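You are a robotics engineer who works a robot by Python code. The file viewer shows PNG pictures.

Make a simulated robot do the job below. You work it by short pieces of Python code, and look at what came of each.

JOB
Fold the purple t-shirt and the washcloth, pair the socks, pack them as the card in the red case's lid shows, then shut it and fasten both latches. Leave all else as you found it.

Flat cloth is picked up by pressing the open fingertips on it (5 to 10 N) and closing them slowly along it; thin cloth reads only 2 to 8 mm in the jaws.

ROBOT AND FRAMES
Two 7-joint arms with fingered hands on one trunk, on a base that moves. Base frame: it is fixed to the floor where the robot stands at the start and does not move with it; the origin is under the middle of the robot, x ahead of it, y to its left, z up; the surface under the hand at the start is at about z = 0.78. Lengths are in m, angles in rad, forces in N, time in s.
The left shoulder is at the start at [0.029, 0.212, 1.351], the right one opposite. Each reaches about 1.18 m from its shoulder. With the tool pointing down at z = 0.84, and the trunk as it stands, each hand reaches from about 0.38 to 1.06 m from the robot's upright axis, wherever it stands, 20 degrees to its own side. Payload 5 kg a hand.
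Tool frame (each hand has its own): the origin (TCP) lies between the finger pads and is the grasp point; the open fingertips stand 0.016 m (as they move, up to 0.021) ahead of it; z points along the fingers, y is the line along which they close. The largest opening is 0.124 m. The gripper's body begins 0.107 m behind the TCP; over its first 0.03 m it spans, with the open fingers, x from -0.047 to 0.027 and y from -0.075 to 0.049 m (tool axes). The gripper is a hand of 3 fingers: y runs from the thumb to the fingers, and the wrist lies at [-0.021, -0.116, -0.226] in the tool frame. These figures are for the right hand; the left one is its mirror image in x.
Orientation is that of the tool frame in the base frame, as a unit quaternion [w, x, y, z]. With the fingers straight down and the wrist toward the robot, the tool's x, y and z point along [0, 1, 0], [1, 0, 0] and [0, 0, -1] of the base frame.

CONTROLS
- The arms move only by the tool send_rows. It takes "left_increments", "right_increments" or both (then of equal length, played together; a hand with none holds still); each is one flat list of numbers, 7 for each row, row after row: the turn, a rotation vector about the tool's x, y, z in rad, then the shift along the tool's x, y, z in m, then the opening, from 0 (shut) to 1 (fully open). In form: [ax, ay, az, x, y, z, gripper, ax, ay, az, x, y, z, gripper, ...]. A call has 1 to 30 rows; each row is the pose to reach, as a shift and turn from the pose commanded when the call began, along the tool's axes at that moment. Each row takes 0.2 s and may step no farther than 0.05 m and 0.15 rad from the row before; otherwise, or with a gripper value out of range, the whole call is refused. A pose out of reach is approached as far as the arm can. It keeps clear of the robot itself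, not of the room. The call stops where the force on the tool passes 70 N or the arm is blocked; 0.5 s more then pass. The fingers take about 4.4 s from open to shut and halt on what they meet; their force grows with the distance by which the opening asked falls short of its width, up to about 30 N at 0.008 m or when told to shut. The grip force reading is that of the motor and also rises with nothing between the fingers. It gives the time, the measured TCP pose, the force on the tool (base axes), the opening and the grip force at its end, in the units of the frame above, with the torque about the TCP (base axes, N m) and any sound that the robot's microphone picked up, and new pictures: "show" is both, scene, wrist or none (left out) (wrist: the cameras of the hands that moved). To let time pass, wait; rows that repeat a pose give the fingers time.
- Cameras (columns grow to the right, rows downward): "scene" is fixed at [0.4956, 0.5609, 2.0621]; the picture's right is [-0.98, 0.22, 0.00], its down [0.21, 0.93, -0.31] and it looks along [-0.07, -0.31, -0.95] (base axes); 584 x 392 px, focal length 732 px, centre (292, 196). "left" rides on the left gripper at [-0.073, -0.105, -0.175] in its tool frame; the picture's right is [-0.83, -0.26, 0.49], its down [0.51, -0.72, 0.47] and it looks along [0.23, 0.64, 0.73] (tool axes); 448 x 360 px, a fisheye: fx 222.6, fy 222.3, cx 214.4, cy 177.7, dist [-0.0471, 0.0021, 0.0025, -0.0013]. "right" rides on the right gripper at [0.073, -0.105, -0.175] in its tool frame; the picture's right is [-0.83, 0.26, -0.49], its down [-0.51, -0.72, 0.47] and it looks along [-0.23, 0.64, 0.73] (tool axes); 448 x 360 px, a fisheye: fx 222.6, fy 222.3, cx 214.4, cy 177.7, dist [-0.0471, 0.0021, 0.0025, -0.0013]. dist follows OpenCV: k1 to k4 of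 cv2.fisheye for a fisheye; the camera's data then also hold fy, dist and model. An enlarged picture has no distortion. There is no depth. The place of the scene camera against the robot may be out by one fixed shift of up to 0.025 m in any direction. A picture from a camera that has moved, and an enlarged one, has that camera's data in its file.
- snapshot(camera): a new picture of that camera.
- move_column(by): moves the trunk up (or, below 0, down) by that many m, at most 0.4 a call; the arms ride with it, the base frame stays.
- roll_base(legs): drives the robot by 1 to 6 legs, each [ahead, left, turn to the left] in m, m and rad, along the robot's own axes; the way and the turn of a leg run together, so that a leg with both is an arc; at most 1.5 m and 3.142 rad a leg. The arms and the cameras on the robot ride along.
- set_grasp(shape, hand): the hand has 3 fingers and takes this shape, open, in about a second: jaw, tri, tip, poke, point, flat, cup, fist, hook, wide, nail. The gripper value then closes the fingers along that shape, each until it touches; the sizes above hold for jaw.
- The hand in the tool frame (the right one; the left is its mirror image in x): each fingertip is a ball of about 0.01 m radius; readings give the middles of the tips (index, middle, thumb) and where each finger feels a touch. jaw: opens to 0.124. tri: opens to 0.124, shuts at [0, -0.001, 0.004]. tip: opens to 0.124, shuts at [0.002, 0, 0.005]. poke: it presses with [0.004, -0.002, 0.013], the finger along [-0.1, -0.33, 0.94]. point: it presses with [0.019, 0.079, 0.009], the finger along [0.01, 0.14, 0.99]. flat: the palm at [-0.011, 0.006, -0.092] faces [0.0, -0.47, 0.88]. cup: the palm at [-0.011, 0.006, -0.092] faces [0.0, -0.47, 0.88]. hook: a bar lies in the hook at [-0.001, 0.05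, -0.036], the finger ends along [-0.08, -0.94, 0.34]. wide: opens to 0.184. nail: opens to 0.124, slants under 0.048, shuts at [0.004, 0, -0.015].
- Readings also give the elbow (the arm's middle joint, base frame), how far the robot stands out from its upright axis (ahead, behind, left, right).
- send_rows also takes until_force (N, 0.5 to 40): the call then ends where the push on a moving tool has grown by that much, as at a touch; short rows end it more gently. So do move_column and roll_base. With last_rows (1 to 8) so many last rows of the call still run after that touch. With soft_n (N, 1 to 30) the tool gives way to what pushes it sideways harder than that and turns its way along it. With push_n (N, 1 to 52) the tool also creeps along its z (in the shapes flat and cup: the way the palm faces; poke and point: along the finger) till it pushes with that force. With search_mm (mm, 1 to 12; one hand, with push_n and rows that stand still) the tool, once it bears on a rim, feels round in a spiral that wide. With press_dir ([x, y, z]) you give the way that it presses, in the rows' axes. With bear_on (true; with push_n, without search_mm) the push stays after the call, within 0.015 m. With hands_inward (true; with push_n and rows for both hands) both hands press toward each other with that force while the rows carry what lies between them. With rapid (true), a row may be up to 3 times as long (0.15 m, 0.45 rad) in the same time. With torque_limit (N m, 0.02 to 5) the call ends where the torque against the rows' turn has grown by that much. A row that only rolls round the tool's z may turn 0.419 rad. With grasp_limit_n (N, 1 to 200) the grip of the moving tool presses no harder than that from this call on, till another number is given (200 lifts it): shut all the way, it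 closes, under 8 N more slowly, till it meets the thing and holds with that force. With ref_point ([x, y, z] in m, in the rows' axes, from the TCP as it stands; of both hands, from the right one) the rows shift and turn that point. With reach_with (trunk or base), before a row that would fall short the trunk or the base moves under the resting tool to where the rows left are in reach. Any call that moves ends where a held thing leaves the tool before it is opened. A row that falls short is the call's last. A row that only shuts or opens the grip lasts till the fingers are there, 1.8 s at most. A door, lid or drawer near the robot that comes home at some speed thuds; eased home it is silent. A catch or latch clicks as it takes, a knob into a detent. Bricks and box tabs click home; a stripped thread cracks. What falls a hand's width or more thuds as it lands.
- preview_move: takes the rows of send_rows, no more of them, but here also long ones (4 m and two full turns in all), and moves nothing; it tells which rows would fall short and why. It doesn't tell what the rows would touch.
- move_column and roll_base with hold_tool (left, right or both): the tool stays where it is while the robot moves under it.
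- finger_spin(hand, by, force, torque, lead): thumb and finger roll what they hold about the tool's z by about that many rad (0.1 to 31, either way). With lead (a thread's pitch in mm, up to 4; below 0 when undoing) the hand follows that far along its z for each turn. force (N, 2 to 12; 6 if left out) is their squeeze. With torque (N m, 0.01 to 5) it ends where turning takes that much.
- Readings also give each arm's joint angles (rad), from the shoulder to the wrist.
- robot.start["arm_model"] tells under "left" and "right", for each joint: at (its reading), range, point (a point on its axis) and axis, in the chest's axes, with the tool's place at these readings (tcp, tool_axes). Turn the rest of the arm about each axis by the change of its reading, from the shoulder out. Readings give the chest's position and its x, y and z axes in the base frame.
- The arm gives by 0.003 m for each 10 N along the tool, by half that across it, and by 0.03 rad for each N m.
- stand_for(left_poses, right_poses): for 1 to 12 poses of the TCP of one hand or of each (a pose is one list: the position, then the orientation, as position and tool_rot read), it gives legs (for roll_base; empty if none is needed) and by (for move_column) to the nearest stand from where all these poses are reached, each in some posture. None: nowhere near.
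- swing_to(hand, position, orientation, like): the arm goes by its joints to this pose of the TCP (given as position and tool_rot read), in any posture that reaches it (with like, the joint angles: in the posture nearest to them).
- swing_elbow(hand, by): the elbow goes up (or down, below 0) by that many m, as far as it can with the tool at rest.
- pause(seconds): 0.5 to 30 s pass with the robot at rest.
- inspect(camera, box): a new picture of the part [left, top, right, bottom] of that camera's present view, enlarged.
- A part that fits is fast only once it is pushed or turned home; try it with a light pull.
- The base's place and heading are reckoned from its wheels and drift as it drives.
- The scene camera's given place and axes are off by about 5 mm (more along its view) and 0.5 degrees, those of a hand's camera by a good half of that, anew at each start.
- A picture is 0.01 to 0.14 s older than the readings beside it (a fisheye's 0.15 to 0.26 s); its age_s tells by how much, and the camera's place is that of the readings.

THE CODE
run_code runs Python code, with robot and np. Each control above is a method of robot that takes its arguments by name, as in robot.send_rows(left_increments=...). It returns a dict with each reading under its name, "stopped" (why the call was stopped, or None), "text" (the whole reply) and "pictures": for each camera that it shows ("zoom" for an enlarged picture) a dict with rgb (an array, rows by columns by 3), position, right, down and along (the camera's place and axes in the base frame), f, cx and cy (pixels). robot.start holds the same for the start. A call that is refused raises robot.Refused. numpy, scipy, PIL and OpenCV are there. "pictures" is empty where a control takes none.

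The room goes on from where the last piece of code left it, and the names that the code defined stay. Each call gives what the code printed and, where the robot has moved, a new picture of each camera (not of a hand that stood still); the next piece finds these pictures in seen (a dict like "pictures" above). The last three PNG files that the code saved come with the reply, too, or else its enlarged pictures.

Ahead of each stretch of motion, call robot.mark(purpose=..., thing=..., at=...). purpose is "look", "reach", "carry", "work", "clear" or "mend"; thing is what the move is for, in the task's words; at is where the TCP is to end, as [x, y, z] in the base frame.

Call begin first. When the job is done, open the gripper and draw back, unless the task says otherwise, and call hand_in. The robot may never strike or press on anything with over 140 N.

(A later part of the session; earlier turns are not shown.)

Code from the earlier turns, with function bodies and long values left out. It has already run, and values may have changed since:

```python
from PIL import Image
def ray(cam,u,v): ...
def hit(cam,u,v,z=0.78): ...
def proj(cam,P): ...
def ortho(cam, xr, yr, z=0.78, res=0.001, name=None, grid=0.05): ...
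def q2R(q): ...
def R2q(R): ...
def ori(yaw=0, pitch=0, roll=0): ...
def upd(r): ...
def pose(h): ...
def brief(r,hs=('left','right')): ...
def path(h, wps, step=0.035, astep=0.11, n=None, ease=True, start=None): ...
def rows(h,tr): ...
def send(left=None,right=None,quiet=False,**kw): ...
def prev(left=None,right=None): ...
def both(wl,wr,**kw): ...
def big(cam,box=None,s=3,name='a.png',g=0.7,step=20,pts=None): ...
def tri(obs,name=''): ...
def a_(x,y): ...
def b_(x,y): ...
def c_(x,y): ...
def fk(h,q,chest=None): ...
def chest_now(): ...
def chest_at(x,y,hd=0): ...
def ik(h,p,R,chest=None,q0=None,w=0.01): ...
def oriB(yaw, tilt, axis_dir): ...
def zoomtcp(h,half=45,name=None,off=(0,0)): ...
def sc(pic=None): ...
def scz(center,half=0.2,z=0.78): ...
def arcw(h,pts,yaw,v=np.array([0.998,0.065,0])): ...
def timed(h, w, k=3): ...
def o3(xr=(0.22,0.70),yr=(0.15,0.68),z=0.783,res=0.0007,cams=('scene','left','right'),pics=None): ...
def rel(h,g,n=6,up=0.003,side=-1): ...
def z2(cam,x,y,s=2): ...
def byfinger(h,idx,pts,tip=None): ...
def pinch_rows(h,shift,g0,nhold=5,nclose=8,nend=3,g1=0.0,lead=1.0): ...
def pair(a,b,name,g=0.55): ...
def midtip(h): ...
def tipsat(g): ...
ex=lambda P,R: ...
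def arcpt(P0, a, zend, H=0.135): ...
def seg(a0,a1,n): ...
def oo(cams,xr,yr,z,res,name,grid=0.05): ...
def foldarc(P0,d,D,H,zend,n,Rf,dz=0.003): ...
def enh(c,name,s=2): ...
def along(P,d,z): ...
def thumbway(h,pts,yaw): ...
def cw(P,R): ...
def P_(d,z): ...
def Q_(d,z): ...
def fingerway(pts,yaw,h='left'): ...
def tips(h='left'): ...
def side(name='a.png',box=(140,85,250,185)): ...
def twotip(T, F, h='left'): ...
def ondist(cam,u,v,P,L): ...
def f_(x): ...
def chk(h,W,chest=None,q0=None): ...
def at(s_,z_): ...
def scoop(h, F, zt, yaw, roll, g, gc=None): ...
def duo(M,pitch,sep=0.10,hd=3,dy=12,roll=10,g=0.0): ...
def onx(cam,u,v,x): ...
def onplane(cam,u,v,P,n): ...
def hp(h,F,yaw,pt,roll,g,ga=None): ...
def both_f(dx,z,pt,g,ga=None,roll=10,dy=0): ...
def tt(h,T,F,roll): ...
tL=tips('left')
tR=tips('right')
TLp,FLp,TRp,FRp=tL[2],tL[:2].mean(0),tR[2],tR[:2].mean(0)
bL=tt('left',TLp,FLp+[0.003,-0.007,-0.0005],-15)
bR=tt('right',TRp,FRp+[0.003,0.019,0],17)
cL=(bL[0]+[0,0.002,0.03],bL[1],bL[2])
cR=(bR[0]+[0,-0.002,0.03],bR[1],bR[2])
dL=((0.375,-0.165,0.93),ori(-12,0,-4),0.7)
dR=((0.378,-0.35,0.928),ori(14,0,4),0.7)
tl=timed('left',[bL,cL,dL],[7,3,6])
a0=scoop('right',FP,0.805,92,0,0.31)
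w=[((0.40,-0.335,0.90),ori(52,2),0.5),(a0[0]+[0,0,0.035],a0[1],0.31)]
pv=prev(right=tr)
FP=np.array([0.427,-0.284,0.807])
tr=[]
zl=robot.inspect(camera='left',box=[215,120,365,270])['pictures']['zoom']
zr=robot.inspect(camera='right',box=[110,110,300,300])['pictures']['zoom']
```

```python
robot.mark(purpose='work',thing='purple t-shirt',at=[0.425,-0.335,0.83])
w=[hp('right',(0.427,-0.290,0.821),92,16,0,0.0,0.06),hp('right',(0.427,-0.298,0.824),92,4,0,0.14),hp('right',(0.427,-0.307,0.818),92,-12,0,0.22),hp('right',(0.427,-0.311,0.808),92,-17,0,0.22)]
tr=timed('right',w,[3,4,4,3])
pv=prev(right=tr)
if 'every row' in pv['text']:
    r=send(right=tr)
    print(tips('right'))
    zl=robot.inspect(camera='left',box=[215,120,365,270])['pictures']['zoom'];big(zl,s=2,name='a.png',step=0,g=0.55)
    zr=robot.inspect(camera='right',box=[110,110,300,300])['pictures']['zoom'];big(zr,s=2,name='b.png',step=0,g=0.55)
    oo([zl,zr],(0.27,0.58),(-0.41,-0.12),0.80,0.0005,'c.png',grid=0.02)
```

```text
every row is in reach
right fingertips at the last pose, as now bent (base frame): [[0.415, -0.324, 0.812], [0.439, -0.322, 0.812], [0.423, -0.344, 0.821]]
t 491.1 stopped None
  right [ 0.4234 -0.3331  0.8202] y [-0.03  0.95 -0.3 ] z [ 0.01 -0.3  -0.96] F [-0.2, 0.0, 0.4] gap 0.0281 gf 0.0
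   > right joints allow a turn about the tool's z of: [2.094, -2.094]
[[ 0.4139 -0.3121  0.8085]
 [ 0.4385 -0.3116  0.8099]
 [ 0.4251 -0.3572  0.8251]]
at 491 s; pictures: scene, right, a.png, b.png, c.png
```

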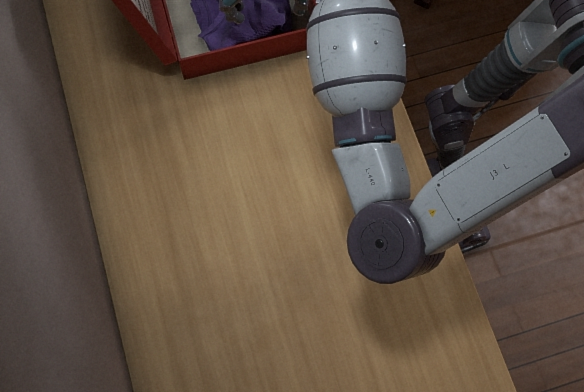

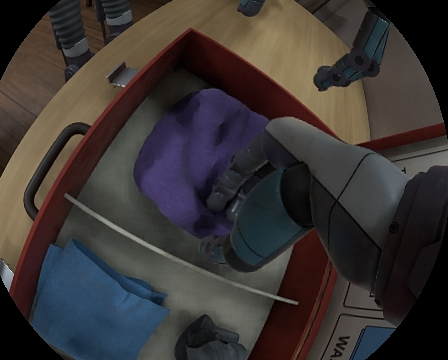

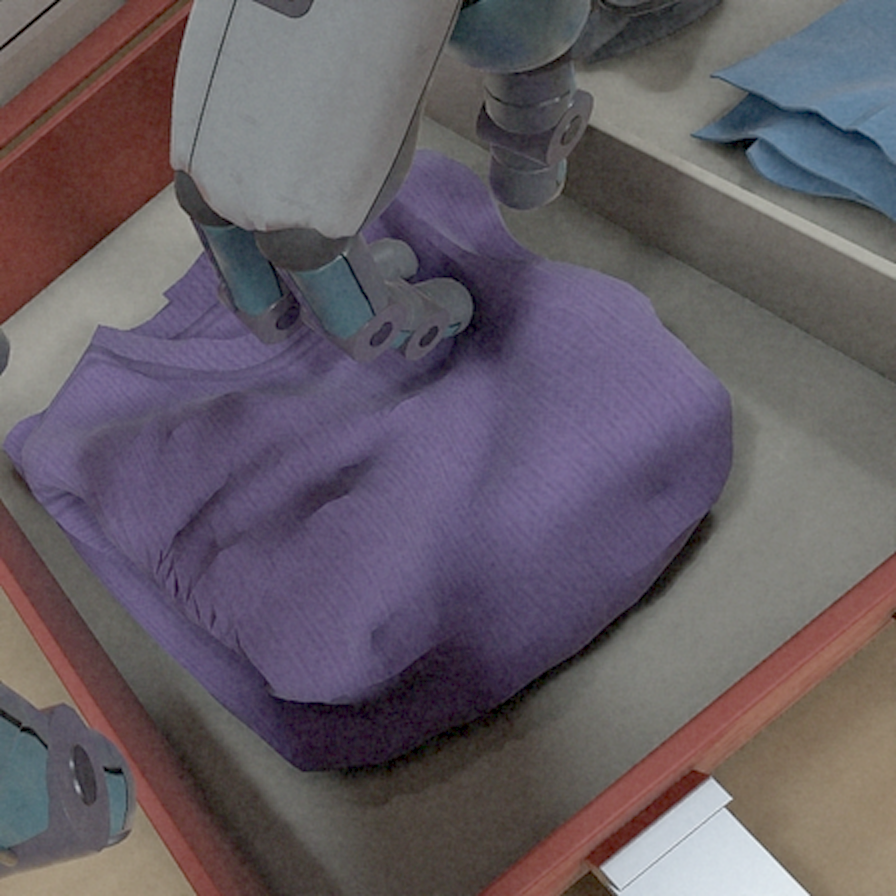

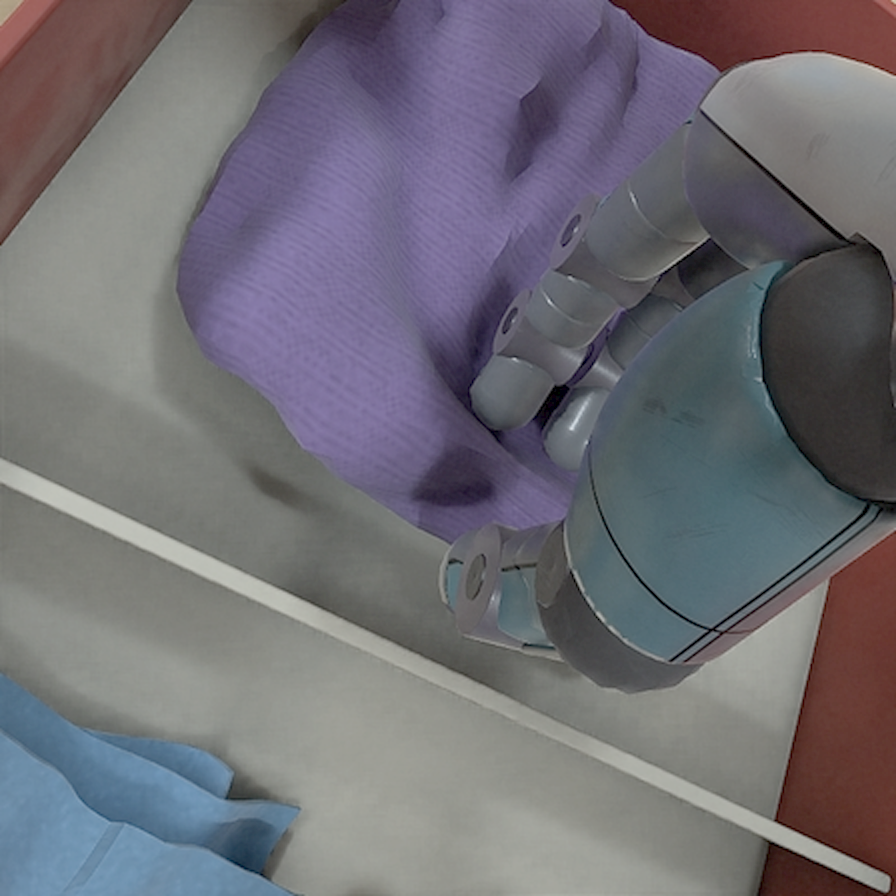

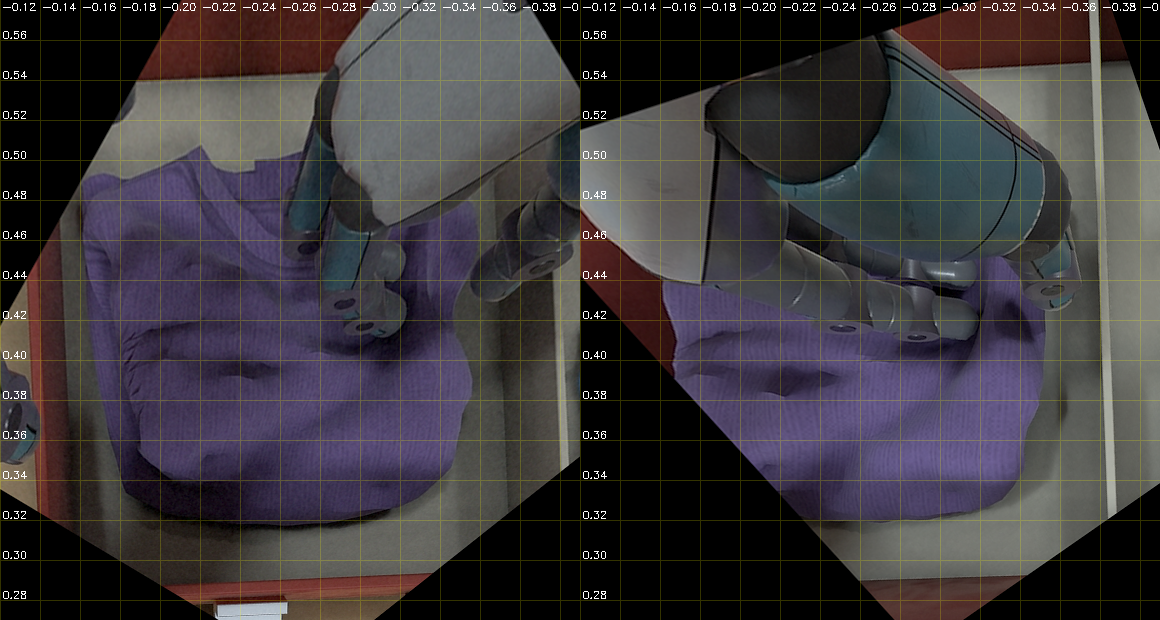

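```python
robot.mark(purpose='mend',thing='purple t-shirt',at=[0.452,-0.306,0.81])
FP=np.array([0.456,-0.292,0.806])
a0=scoop('right',FP,0.8025,92,0,0.29)
w=[hp('right',(0.430,-0.309,0.832),92,-10,0,0.25),(a0[0]+[0,0,0.03],a0[1],0.29),a0]
r=send(right=timed('right',w,[3,4,4]))
print(tips('right'))
tr=[]
for i,g_ in enumerate(list(np.linspace(0.29,0.0,11)[1:])+[0,0]):
    ga=max(g_+0.01,0.07); zt=0.8025+0.003*min(1,i/6)
    tr.append(scoop('right',FP,zt,92,0,ga,g_))
r=send(right=tr,grasp_limit_n=15)
print(tips('right'))
zl=robot.inspect(camera='left',box=[215,110,365,270])['pictures']['zoom'];big(zl,s=2,name='a.png',step=0,g=0.55)
zr=robot.inspect(camera='right',box=[110,110,300,300])['pictures']['zoom'];big(zr,s=2,name='b.png',step=0,g=0.55)
```

```text
t 493.6 stopped None
  right [ 0.4524 -0.3208  0.8081] y [-0.04  1.    0.09] z [-0.01  0.09 -1.  ] F [-0.2, -0.2, 1.7] gap 0.0363 gf 0.0
   > right joints allow a turn about the tool's z of: [2.793, -2.094]
[[ 0.4424 -0.2944  0.8052]
 [ 0.468  -0.2931  0.8057]
 [ 0.4537 -0.3483  0.8021]]
t 496.3 stopped None
  right [ 0.4529 -0.307   0.8103] y [-0.03  1.    0.07] z [ 0.    0.07 -1.  ] F [-0.2, -0.4, 0.7] gap 0.0096 gf 14.6
   > left_mean force: [0.11, -0.21, -0.06]
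   > right_mean force: [0.1, -0.45, 0.83]
   > right joints allow a turn about the tool's z of: [2.618, -2.269]
[[ 0.445  -0.2953  0.8066]
 [ 0.4678 -0.2942  0.8068]
 [ 0.4526 -0.3147  0.8086]]
at 496 s; pictures: scene, right, a.png, b.png
```

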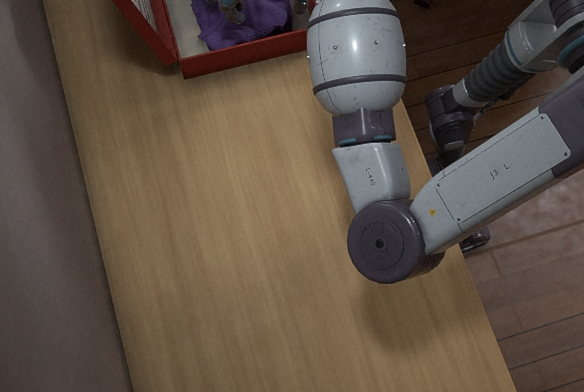

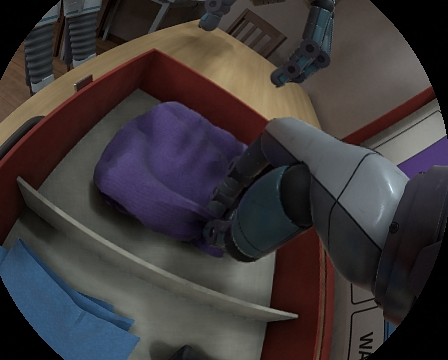

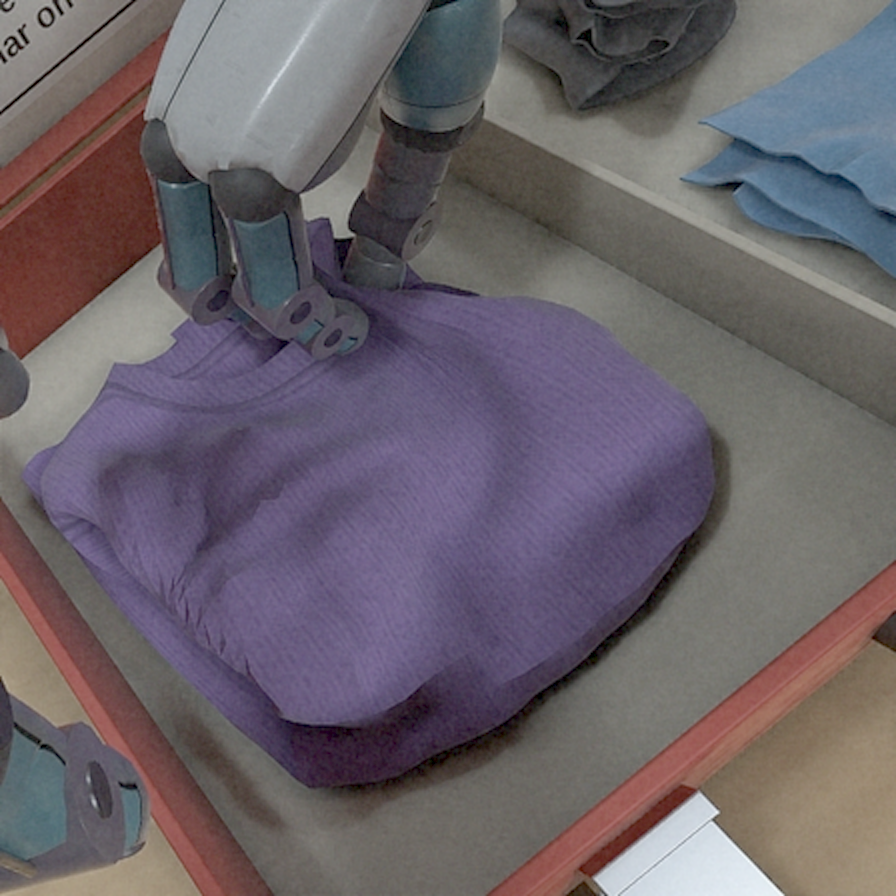

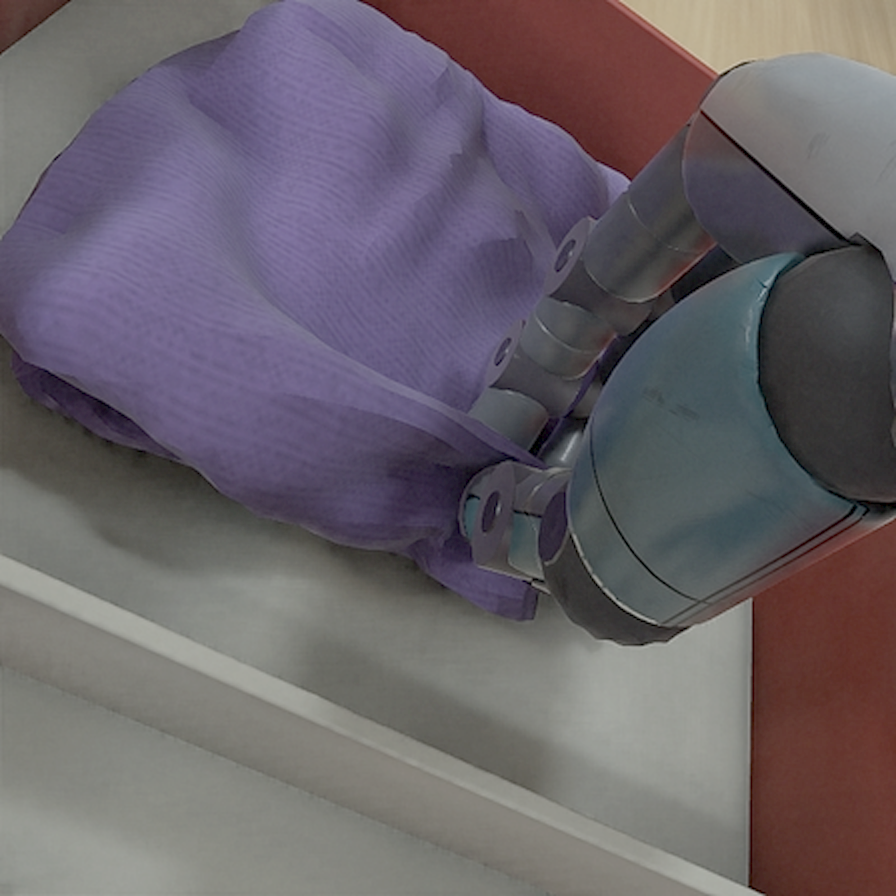

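```python
print(pose('right'), tips('right'))
```

```text
(array([ 0.4529, -0.307 ,  0.8103]), Rotation.from_matrix(array([[-0.9995, -0.0321,  0.0008],
                            [-0.0319,  0.9969,  0.072 ],
                            [-0.0032,  0.0719, -0.9974]]))) [[ 0.445  -0.2953  0.8066]
 [ 0.4678 -0.2942  0.8068]
 [ 0.4526 -0.3147  0.8086]]
at 496 s; pictures: none, as the robot has not moved
```

```python
cl=robot.snapshot(camera='left')['pictures']['left']; cr=robot.snapshot(camera='right')['pictures']['right']
big(cl,[180,80,400,300],4,'a.png',0.6,0); big(cr,None,2,'b.png',0.6,0)
oo([cl,cr],(0.26,0.58),(-0.42,-0.12),0.80,0.0006,'c.png',0.02)
```

```text
at 496 s; pictures: a.png, b.png, c.png
```

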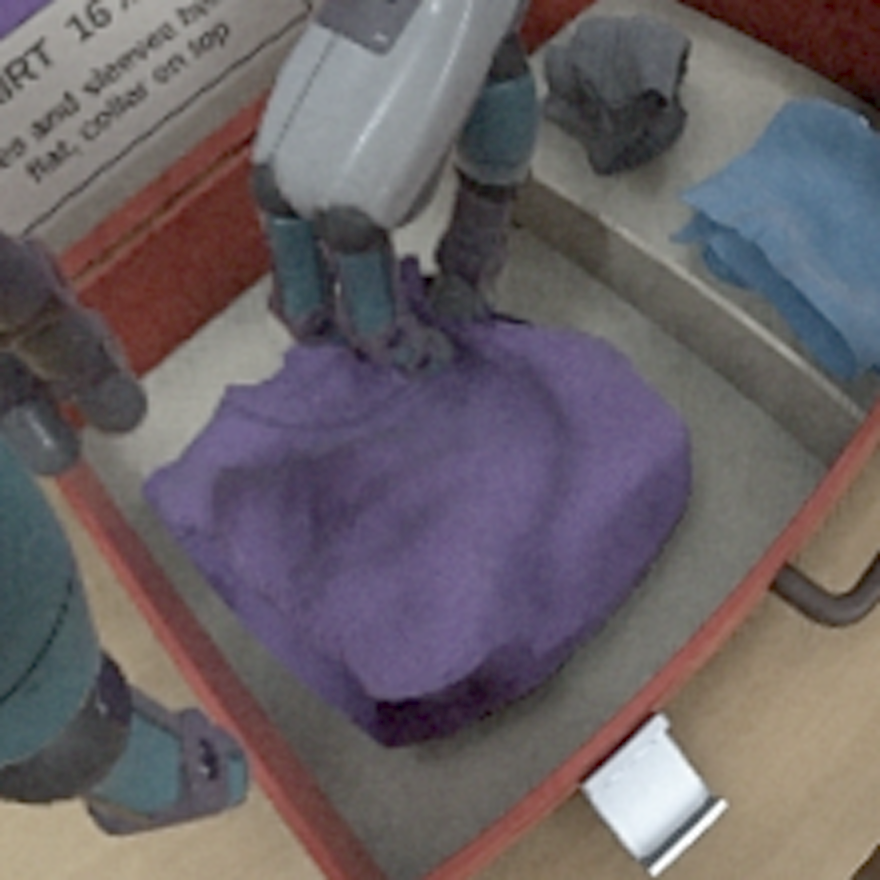

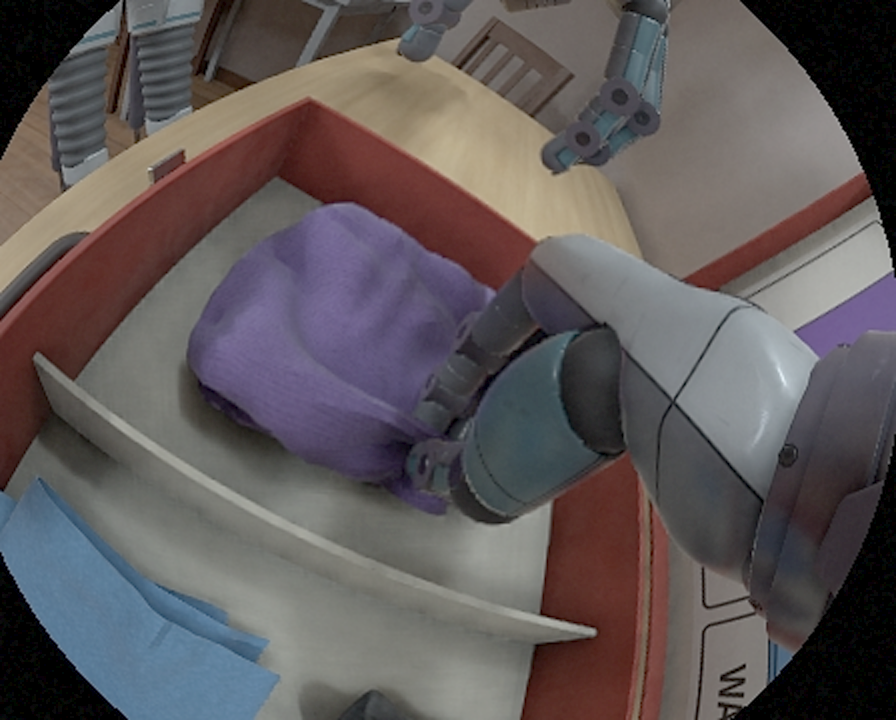

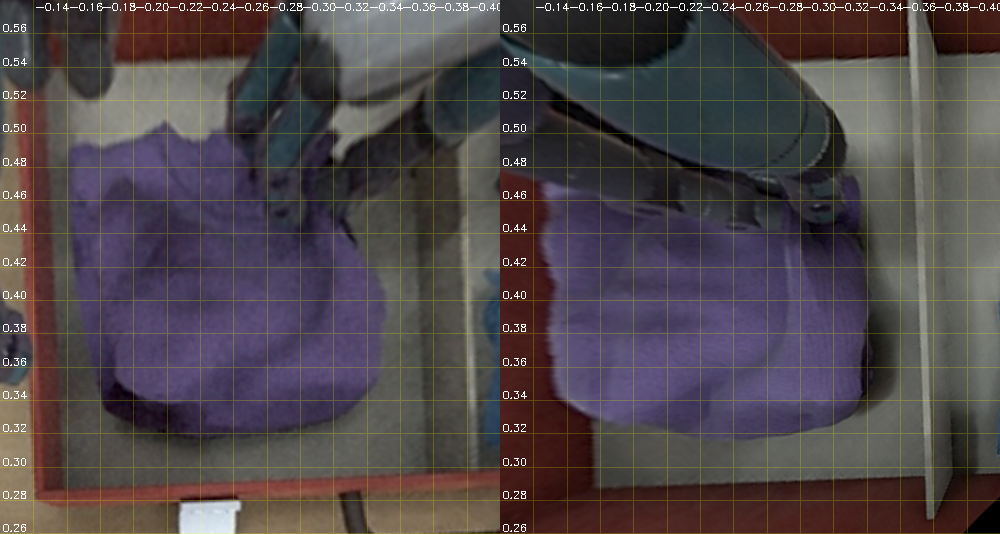

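```python
robot.mark(purpose='work',thing='purple t-shirt: turn the right side under',at=[0.45,-0.288,0.868])
tr=path('right',[((0.452,-0.30,0.835),ori(92,4),0),((0.45,-0.288,0.868),ori(92,4),0)],step=0.012)
r=send(right=tr)
cl=robot.snapshot(camera='left')['pictures']['left']; cr=robot.snapshot(camera='right')['pictures']['right']
big(cl,[180,80,400,300],4,'a.png',0.6,0); big(cr,[60,80,330,330],3,'b.png',0.6,0)
```

```text
t 498.1 stopped None
  right [ 0.4499 -0.2874  0.8677] y [-0.03  1.    0.07] z [-0.    0.07 -1.  ] F [0.3, -0.3, -0.2] gap 0.0096 gf 14.9
   > right joints allow a turn about the tool's z of: [2.618, -2.269]
at 498 s; pictures: scene, right, a.png, b.png
```

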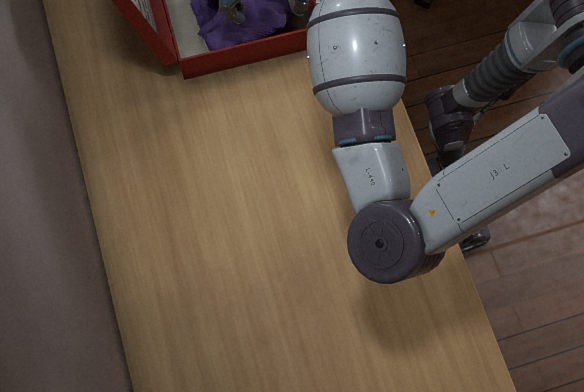

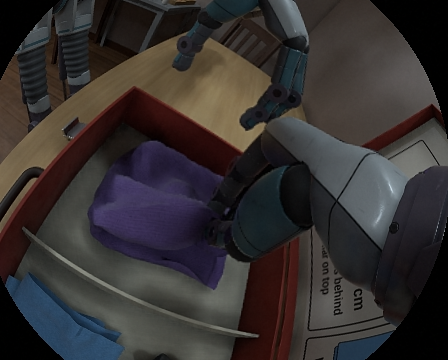

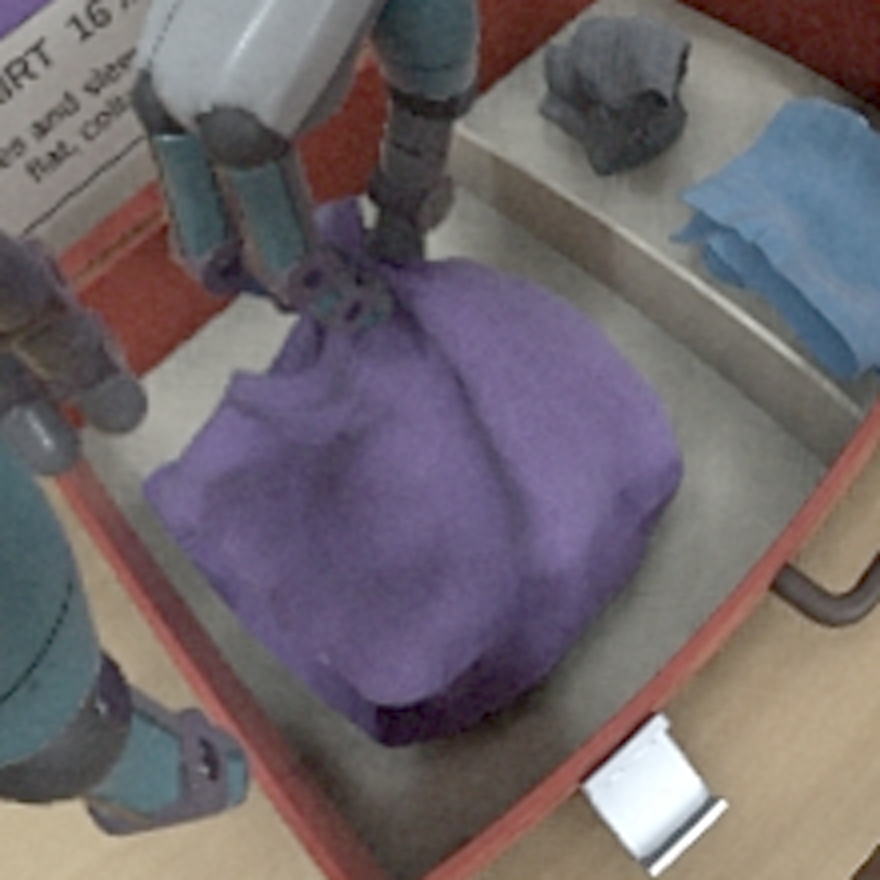

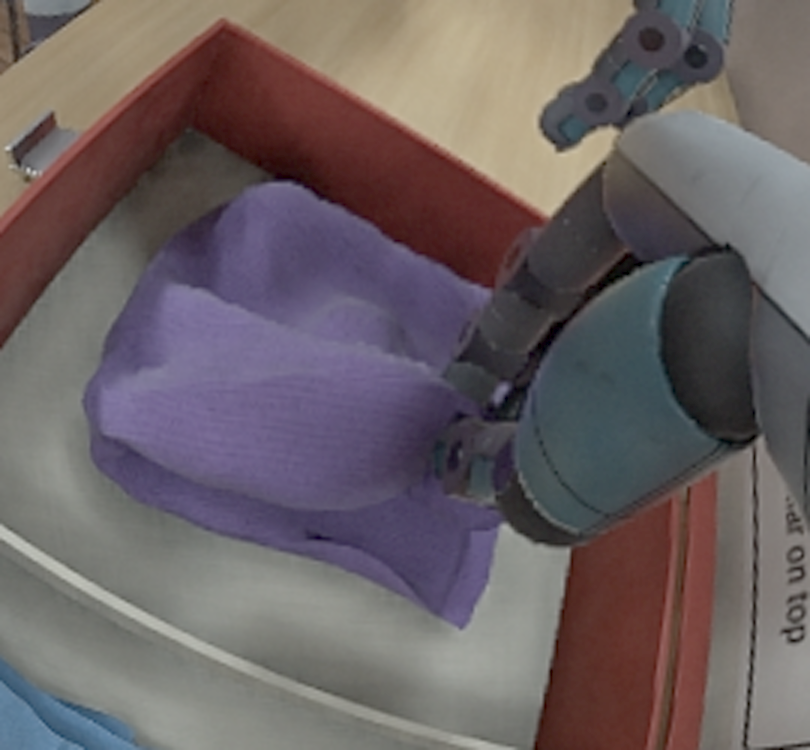

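```python
zl=robot.inspect(camera='left',box=[230,100,370,240])['pictures']['zoom']; zr=robot.inspect(camera='right',box=[85,150,255,300])['pictures']['zoom']
print(zl['rgb'].shape,zr['rgb'].shape)
big(zl,None,2,'a.png',0.6,0); big(zr,None,2,'b.png',0.55,0)
oo([cl,cr],(0.26,0.58),(-0.42,-0.12),0.79,0.0006,'c.png',0.02)
```

```text
(448, 448, 3) (448, 448, 3)
at 498 s; pictures: a.png, b.png, c.png
```

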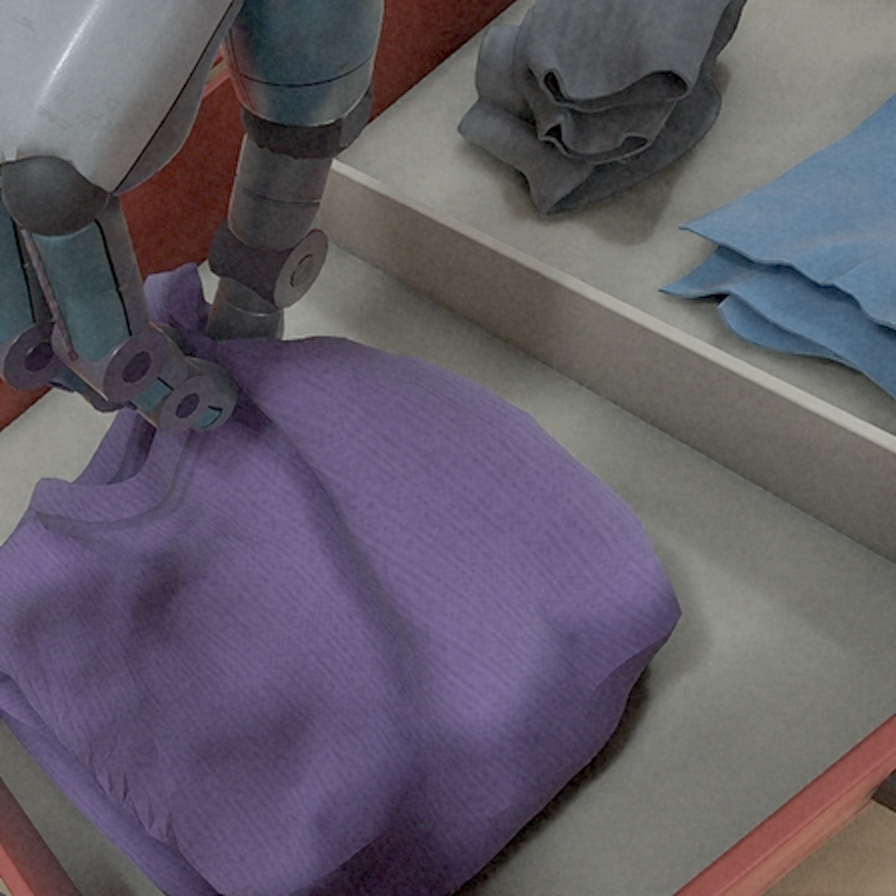

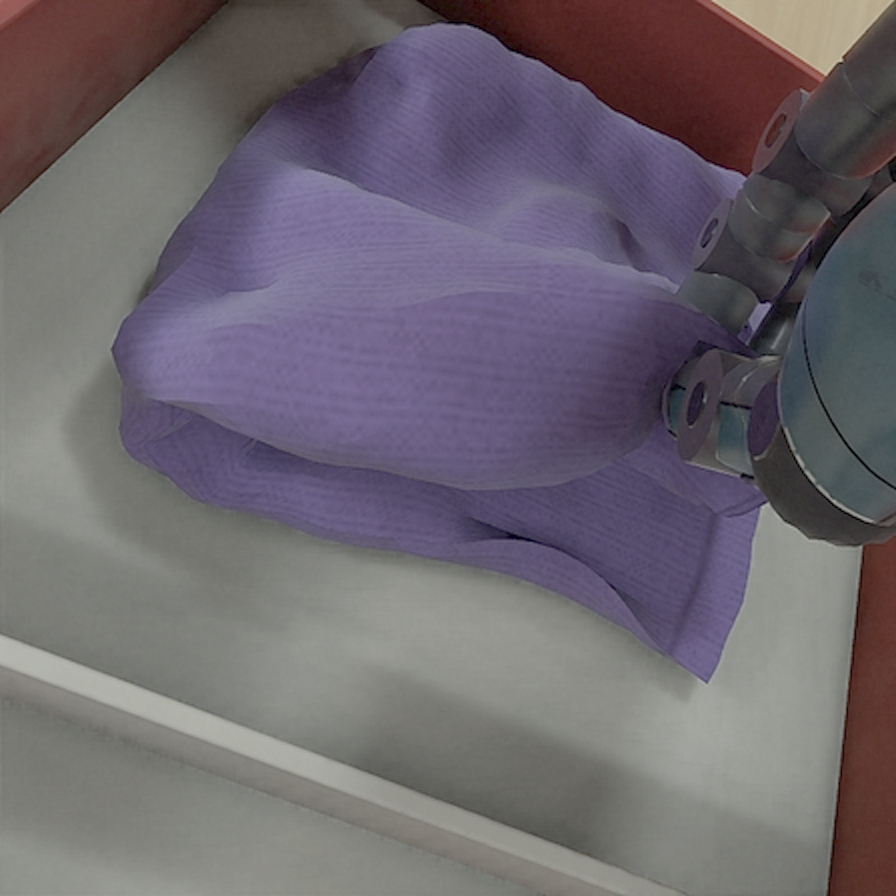

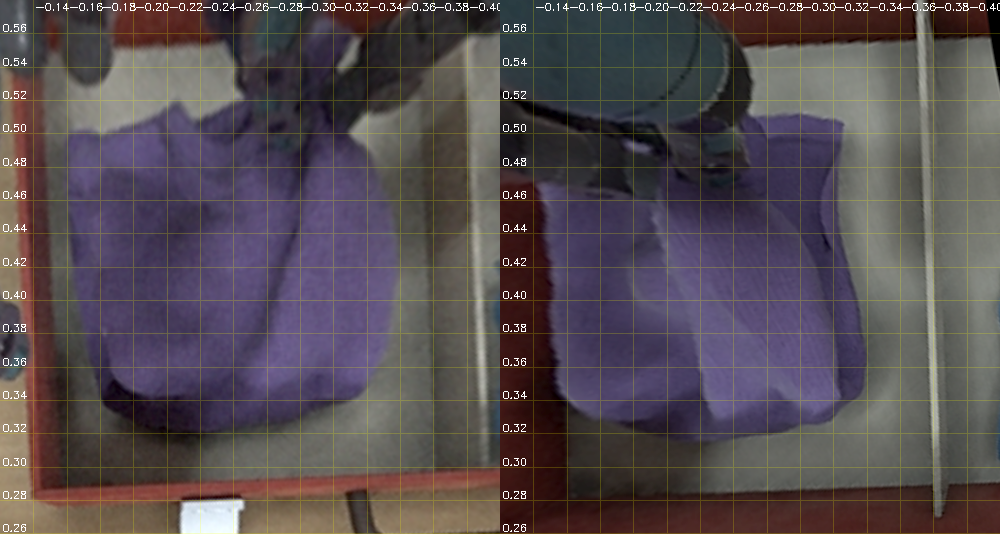

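```python
robot.mark(purpose='work',thing='purple t-shirt: turn the right side under',at=[0.453,-0.265,0.85])
tr=path('right',[((0.452,-0.272,0.872),ori(92,20),0),((0.453,-0.262,0.855),ori(92,38),0)],step=0.012,astep=0.08)
pv=prev(right=tr)
if 'every row' in pv['text']:
    r=send(right=tr)
    zl=robot.inspect(camera='left',box=[215,100,365,250])['pictures']['zoom']; cr=robot.snapshot(camera='right')['pictures']['right']
    zr=robot.inspect(camera='right',box=[85,130,275,310])['pictures']['zoom']
    big(zl,None,2,'a.png',0.6,0); big(zr,None,2,'b.png',0.55,0)
```

```text
every row is in reach
right fingertips at the last pose, as now bent (base frame): [[0.445, -0.251, 0.859], [0.468, -0.25, 0.859], [0.452, -0.268, 0.849]]
t 500.4 stopped None
  right [ 0.4532 -0.2628  0.8549] y [-0.03  0.79  0.62] z [-0.02  0.61 -0.79] F [0.3, 0.0, -0.3] gap 0.0085 gf 15.2
   > right joints allow a turn about the tool's z of: [4.189, -1.745]
at 501 s; pictures: scene, right, a.png, b.png
```

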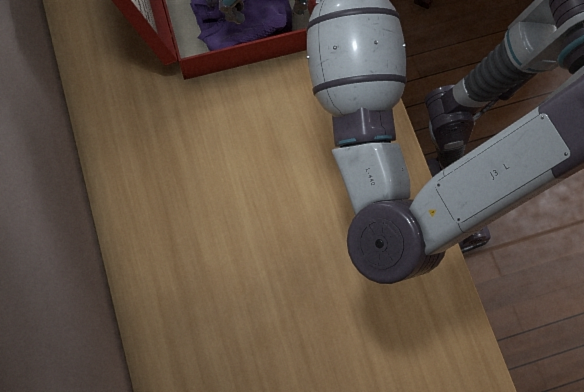

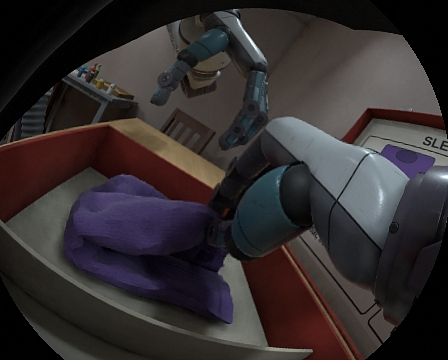

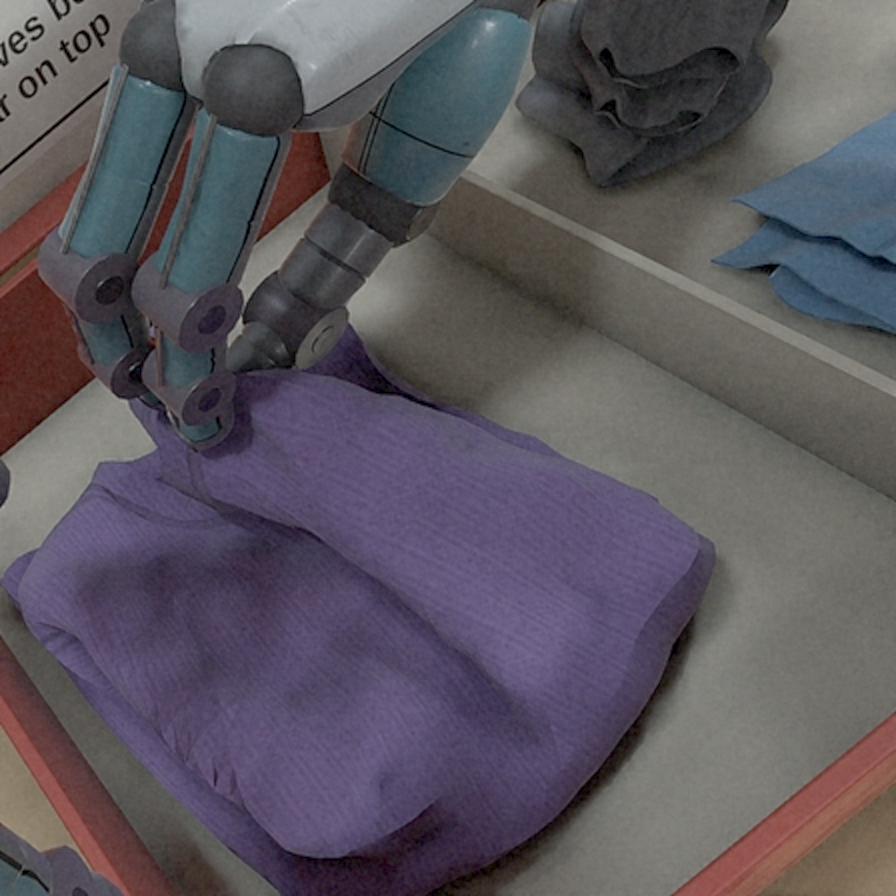

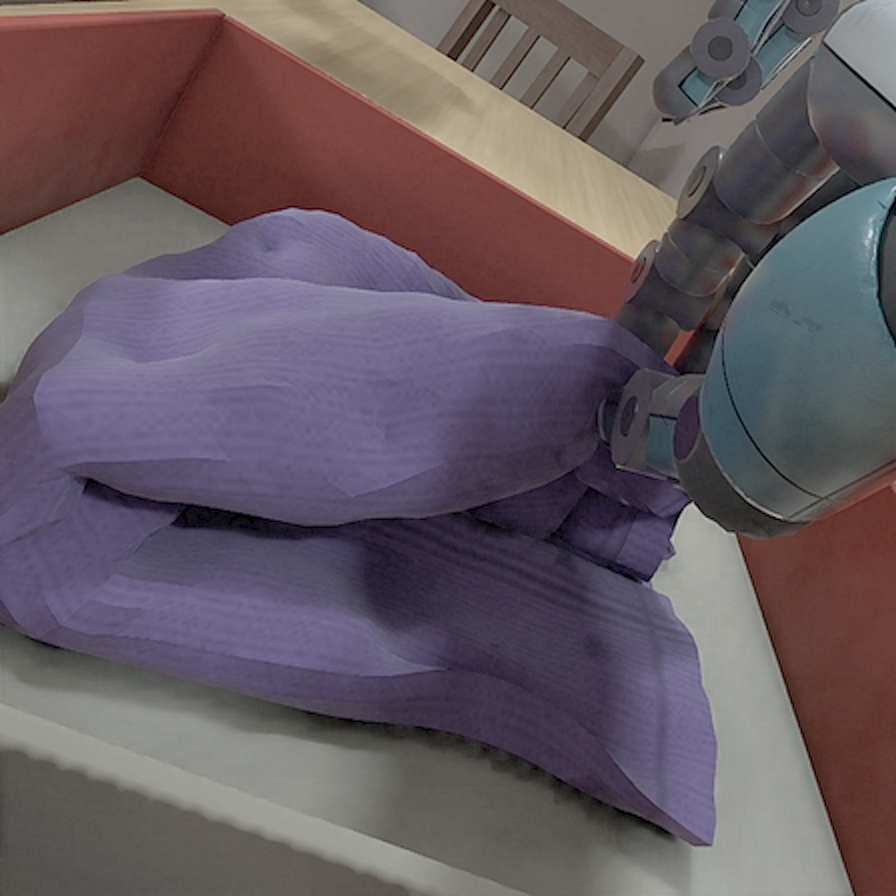

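```python
robot.mark(purpose='work',thing='purple t-shirt: lay the turned-under side down',at=[0.456,-0.298,0.818])
tr=path('right',[((0.454,-0.264,0.832),ori(92,40),0),((0.455,-0.278,0.821),ori(92,36),0),((0.457,-0.297,0.818),ori(92,30),0)],step=0.008,astep=0.06)
r=send(right=tr,until_force=8)
zl=robot.inspect(camera='left',box=[210,100,365,270])['pictures']['zoom']; cr=robot.snapshot(camera='right')['pictures']['right']; cl=robot.snapshot(camera='left')['pictures']['left']
zr=robot.inspect(camera='right',box=[60,110,260,300])['pictures']['zoom']
big(zl,None,2,'a.png',0.6,0); big(zr,None,2,'b.png',0.55,0)
oo([cl,cr],(0.26,0.58),(-0.42,-0.12),0.805,0.0006,'c.png',0.02)
```

```text
t 503.8 stopped None
  right [ 0.4569 -0.2969  0.818 ] y [-0.03  0.86  0.5 ] z [-0.02  0.5  -0.86] F [0.8, 0.1, 0.2] gap 0.0067 gf 14.7
   > right joints allow a turn about the tool's z of: [4.189, -1.745]
at 504 s; pictures: scene, right, a.png, b.png, c.png
```

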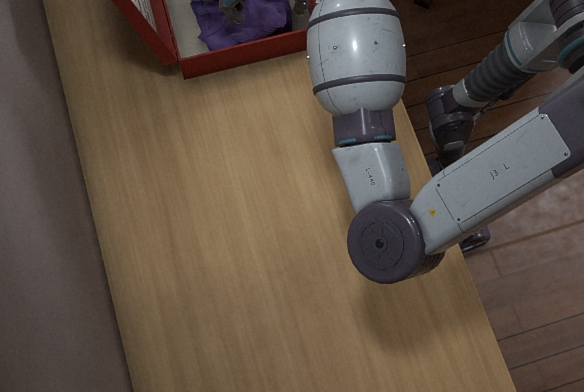

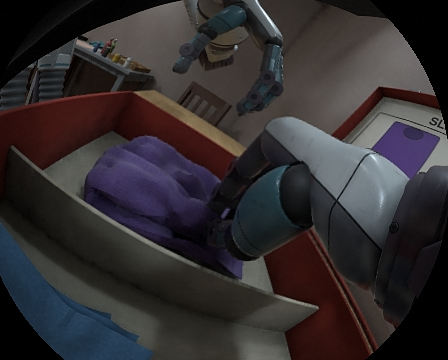

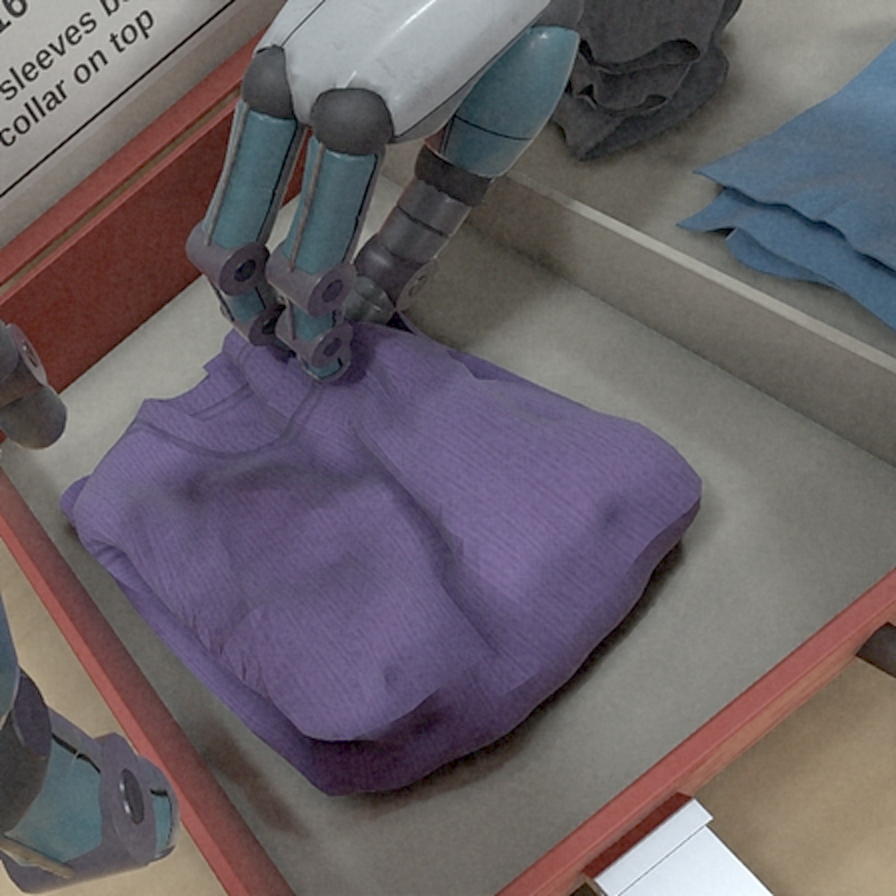

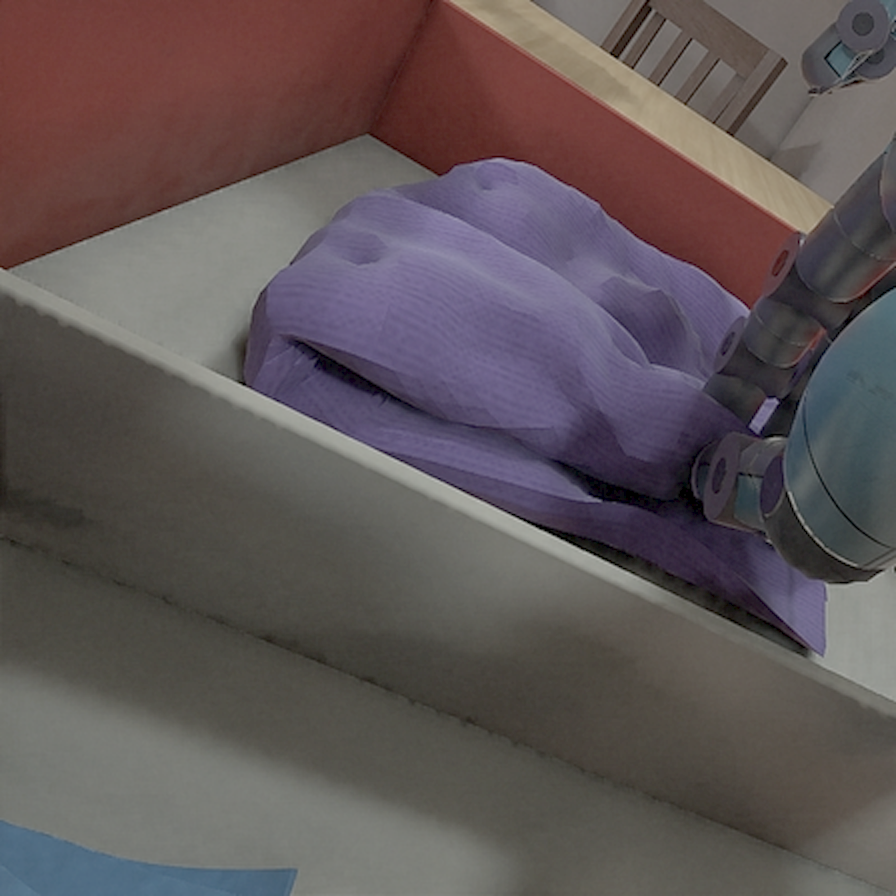

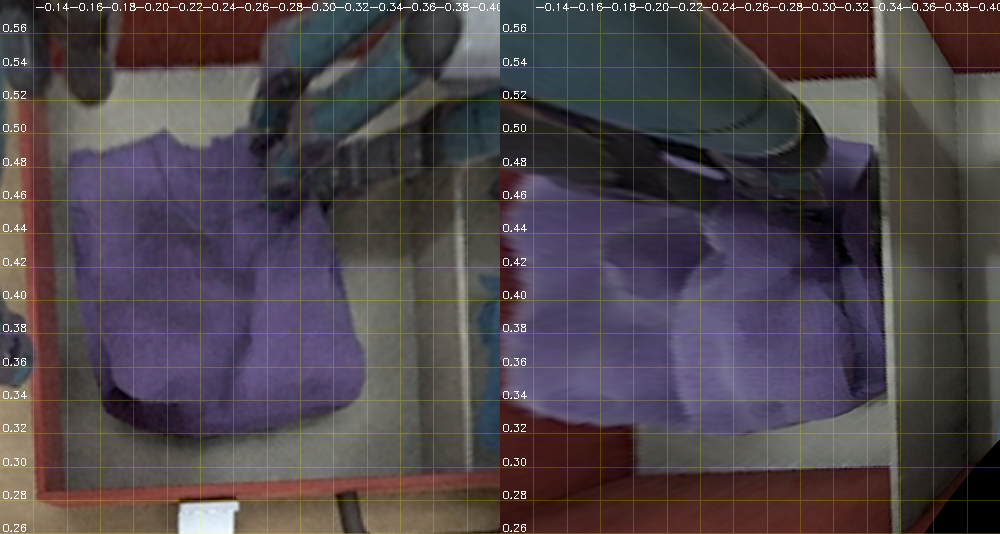

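```python
print(tips('right'))
robot.mark(purpose='clear',thing='purple t-shirt: let go of the turned-under side',at=[0.46,-0.305,0.89])
w=[hp('right',(0.461,-0.290,0.818),92,22,0,0.0,0.054),
   hp('right',(0.462,-0.291,0.813),92,10,0,0.08),
   hp('right',(0.462,-0.291,0.812),92,-2,0,0.15),
   hp('right',(0.462,-0.291,0.812),92,-10,0,0.19)]
tr=timed('right',w,[3,3,3,3])
for P,R,g in tr[::2]:
    t_,f_=tipsat(max(g,0.054)); print((P+R.apply(t_)).round(3),(P+R.apply(f_)).round(3),round(g,2), (P+R.apply([0,-0.043-g*0.05,-0.026])).round(3))
r=send(right=tr,until_force=10)
zl=robot.inspect(camera='left',box=[210,100,365,270])['pictures']['zoom']
zr=robot.inspect(camera='right',box=[100,150,290,330])['pictures']['zoom']
big(zl,None,2,'a.png',0.6,0); big(zr,None,2,'b.png',0.55,0)
```

```text
[[ 0.4491 -0.2852  0.8203]
 [ 0.4731 -0.2841  0.8203]
 [ 0.4564 -0.303   0.8122]]
[ 0.457 -0.311  0.808] [ 0.461 -0.286  0.82 ] 0.0 [ 0.459 -0.35   0.821]
[ 0.458 -0.316  0.809] [ 0.461 -0.29   0.818] 0.0 [ 0.459 -0.354  0.825]
[ 0.459 -0.319  0.809] [ 0.462 -0.292  0.814] 0.05 [ 0.46  -0.357  0.83 ]
[ 0.459 -0.325  0.81 ] [ 0.462 -0.291  0.812] 0.1 [ 0.46  -0.359  0.836]
[ 0.459 -0.33   0.815] [ 0.462 -0.291  0.812] 0.15 [ 0.46  -0.36   0.845]
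[ 0.459 -0.333  0.819] [ 0.462 -0.291  0.812] 0.18 [ 0.46  -0.36   0.852]
t 507.0 stopped None
  right [ 0.459  -0.3118  0.8217] y [-0.03  0.98 -0.18] z [ 0.01 -0.18 -0.98] F [0.4, 0.4, 0.9] gap 0.0244 gf 0.1
   > right joints allow a turn about the tool's z of: [2.094, -2.443]
at 507 s; pictures: scene, right, a.png, b.png
```

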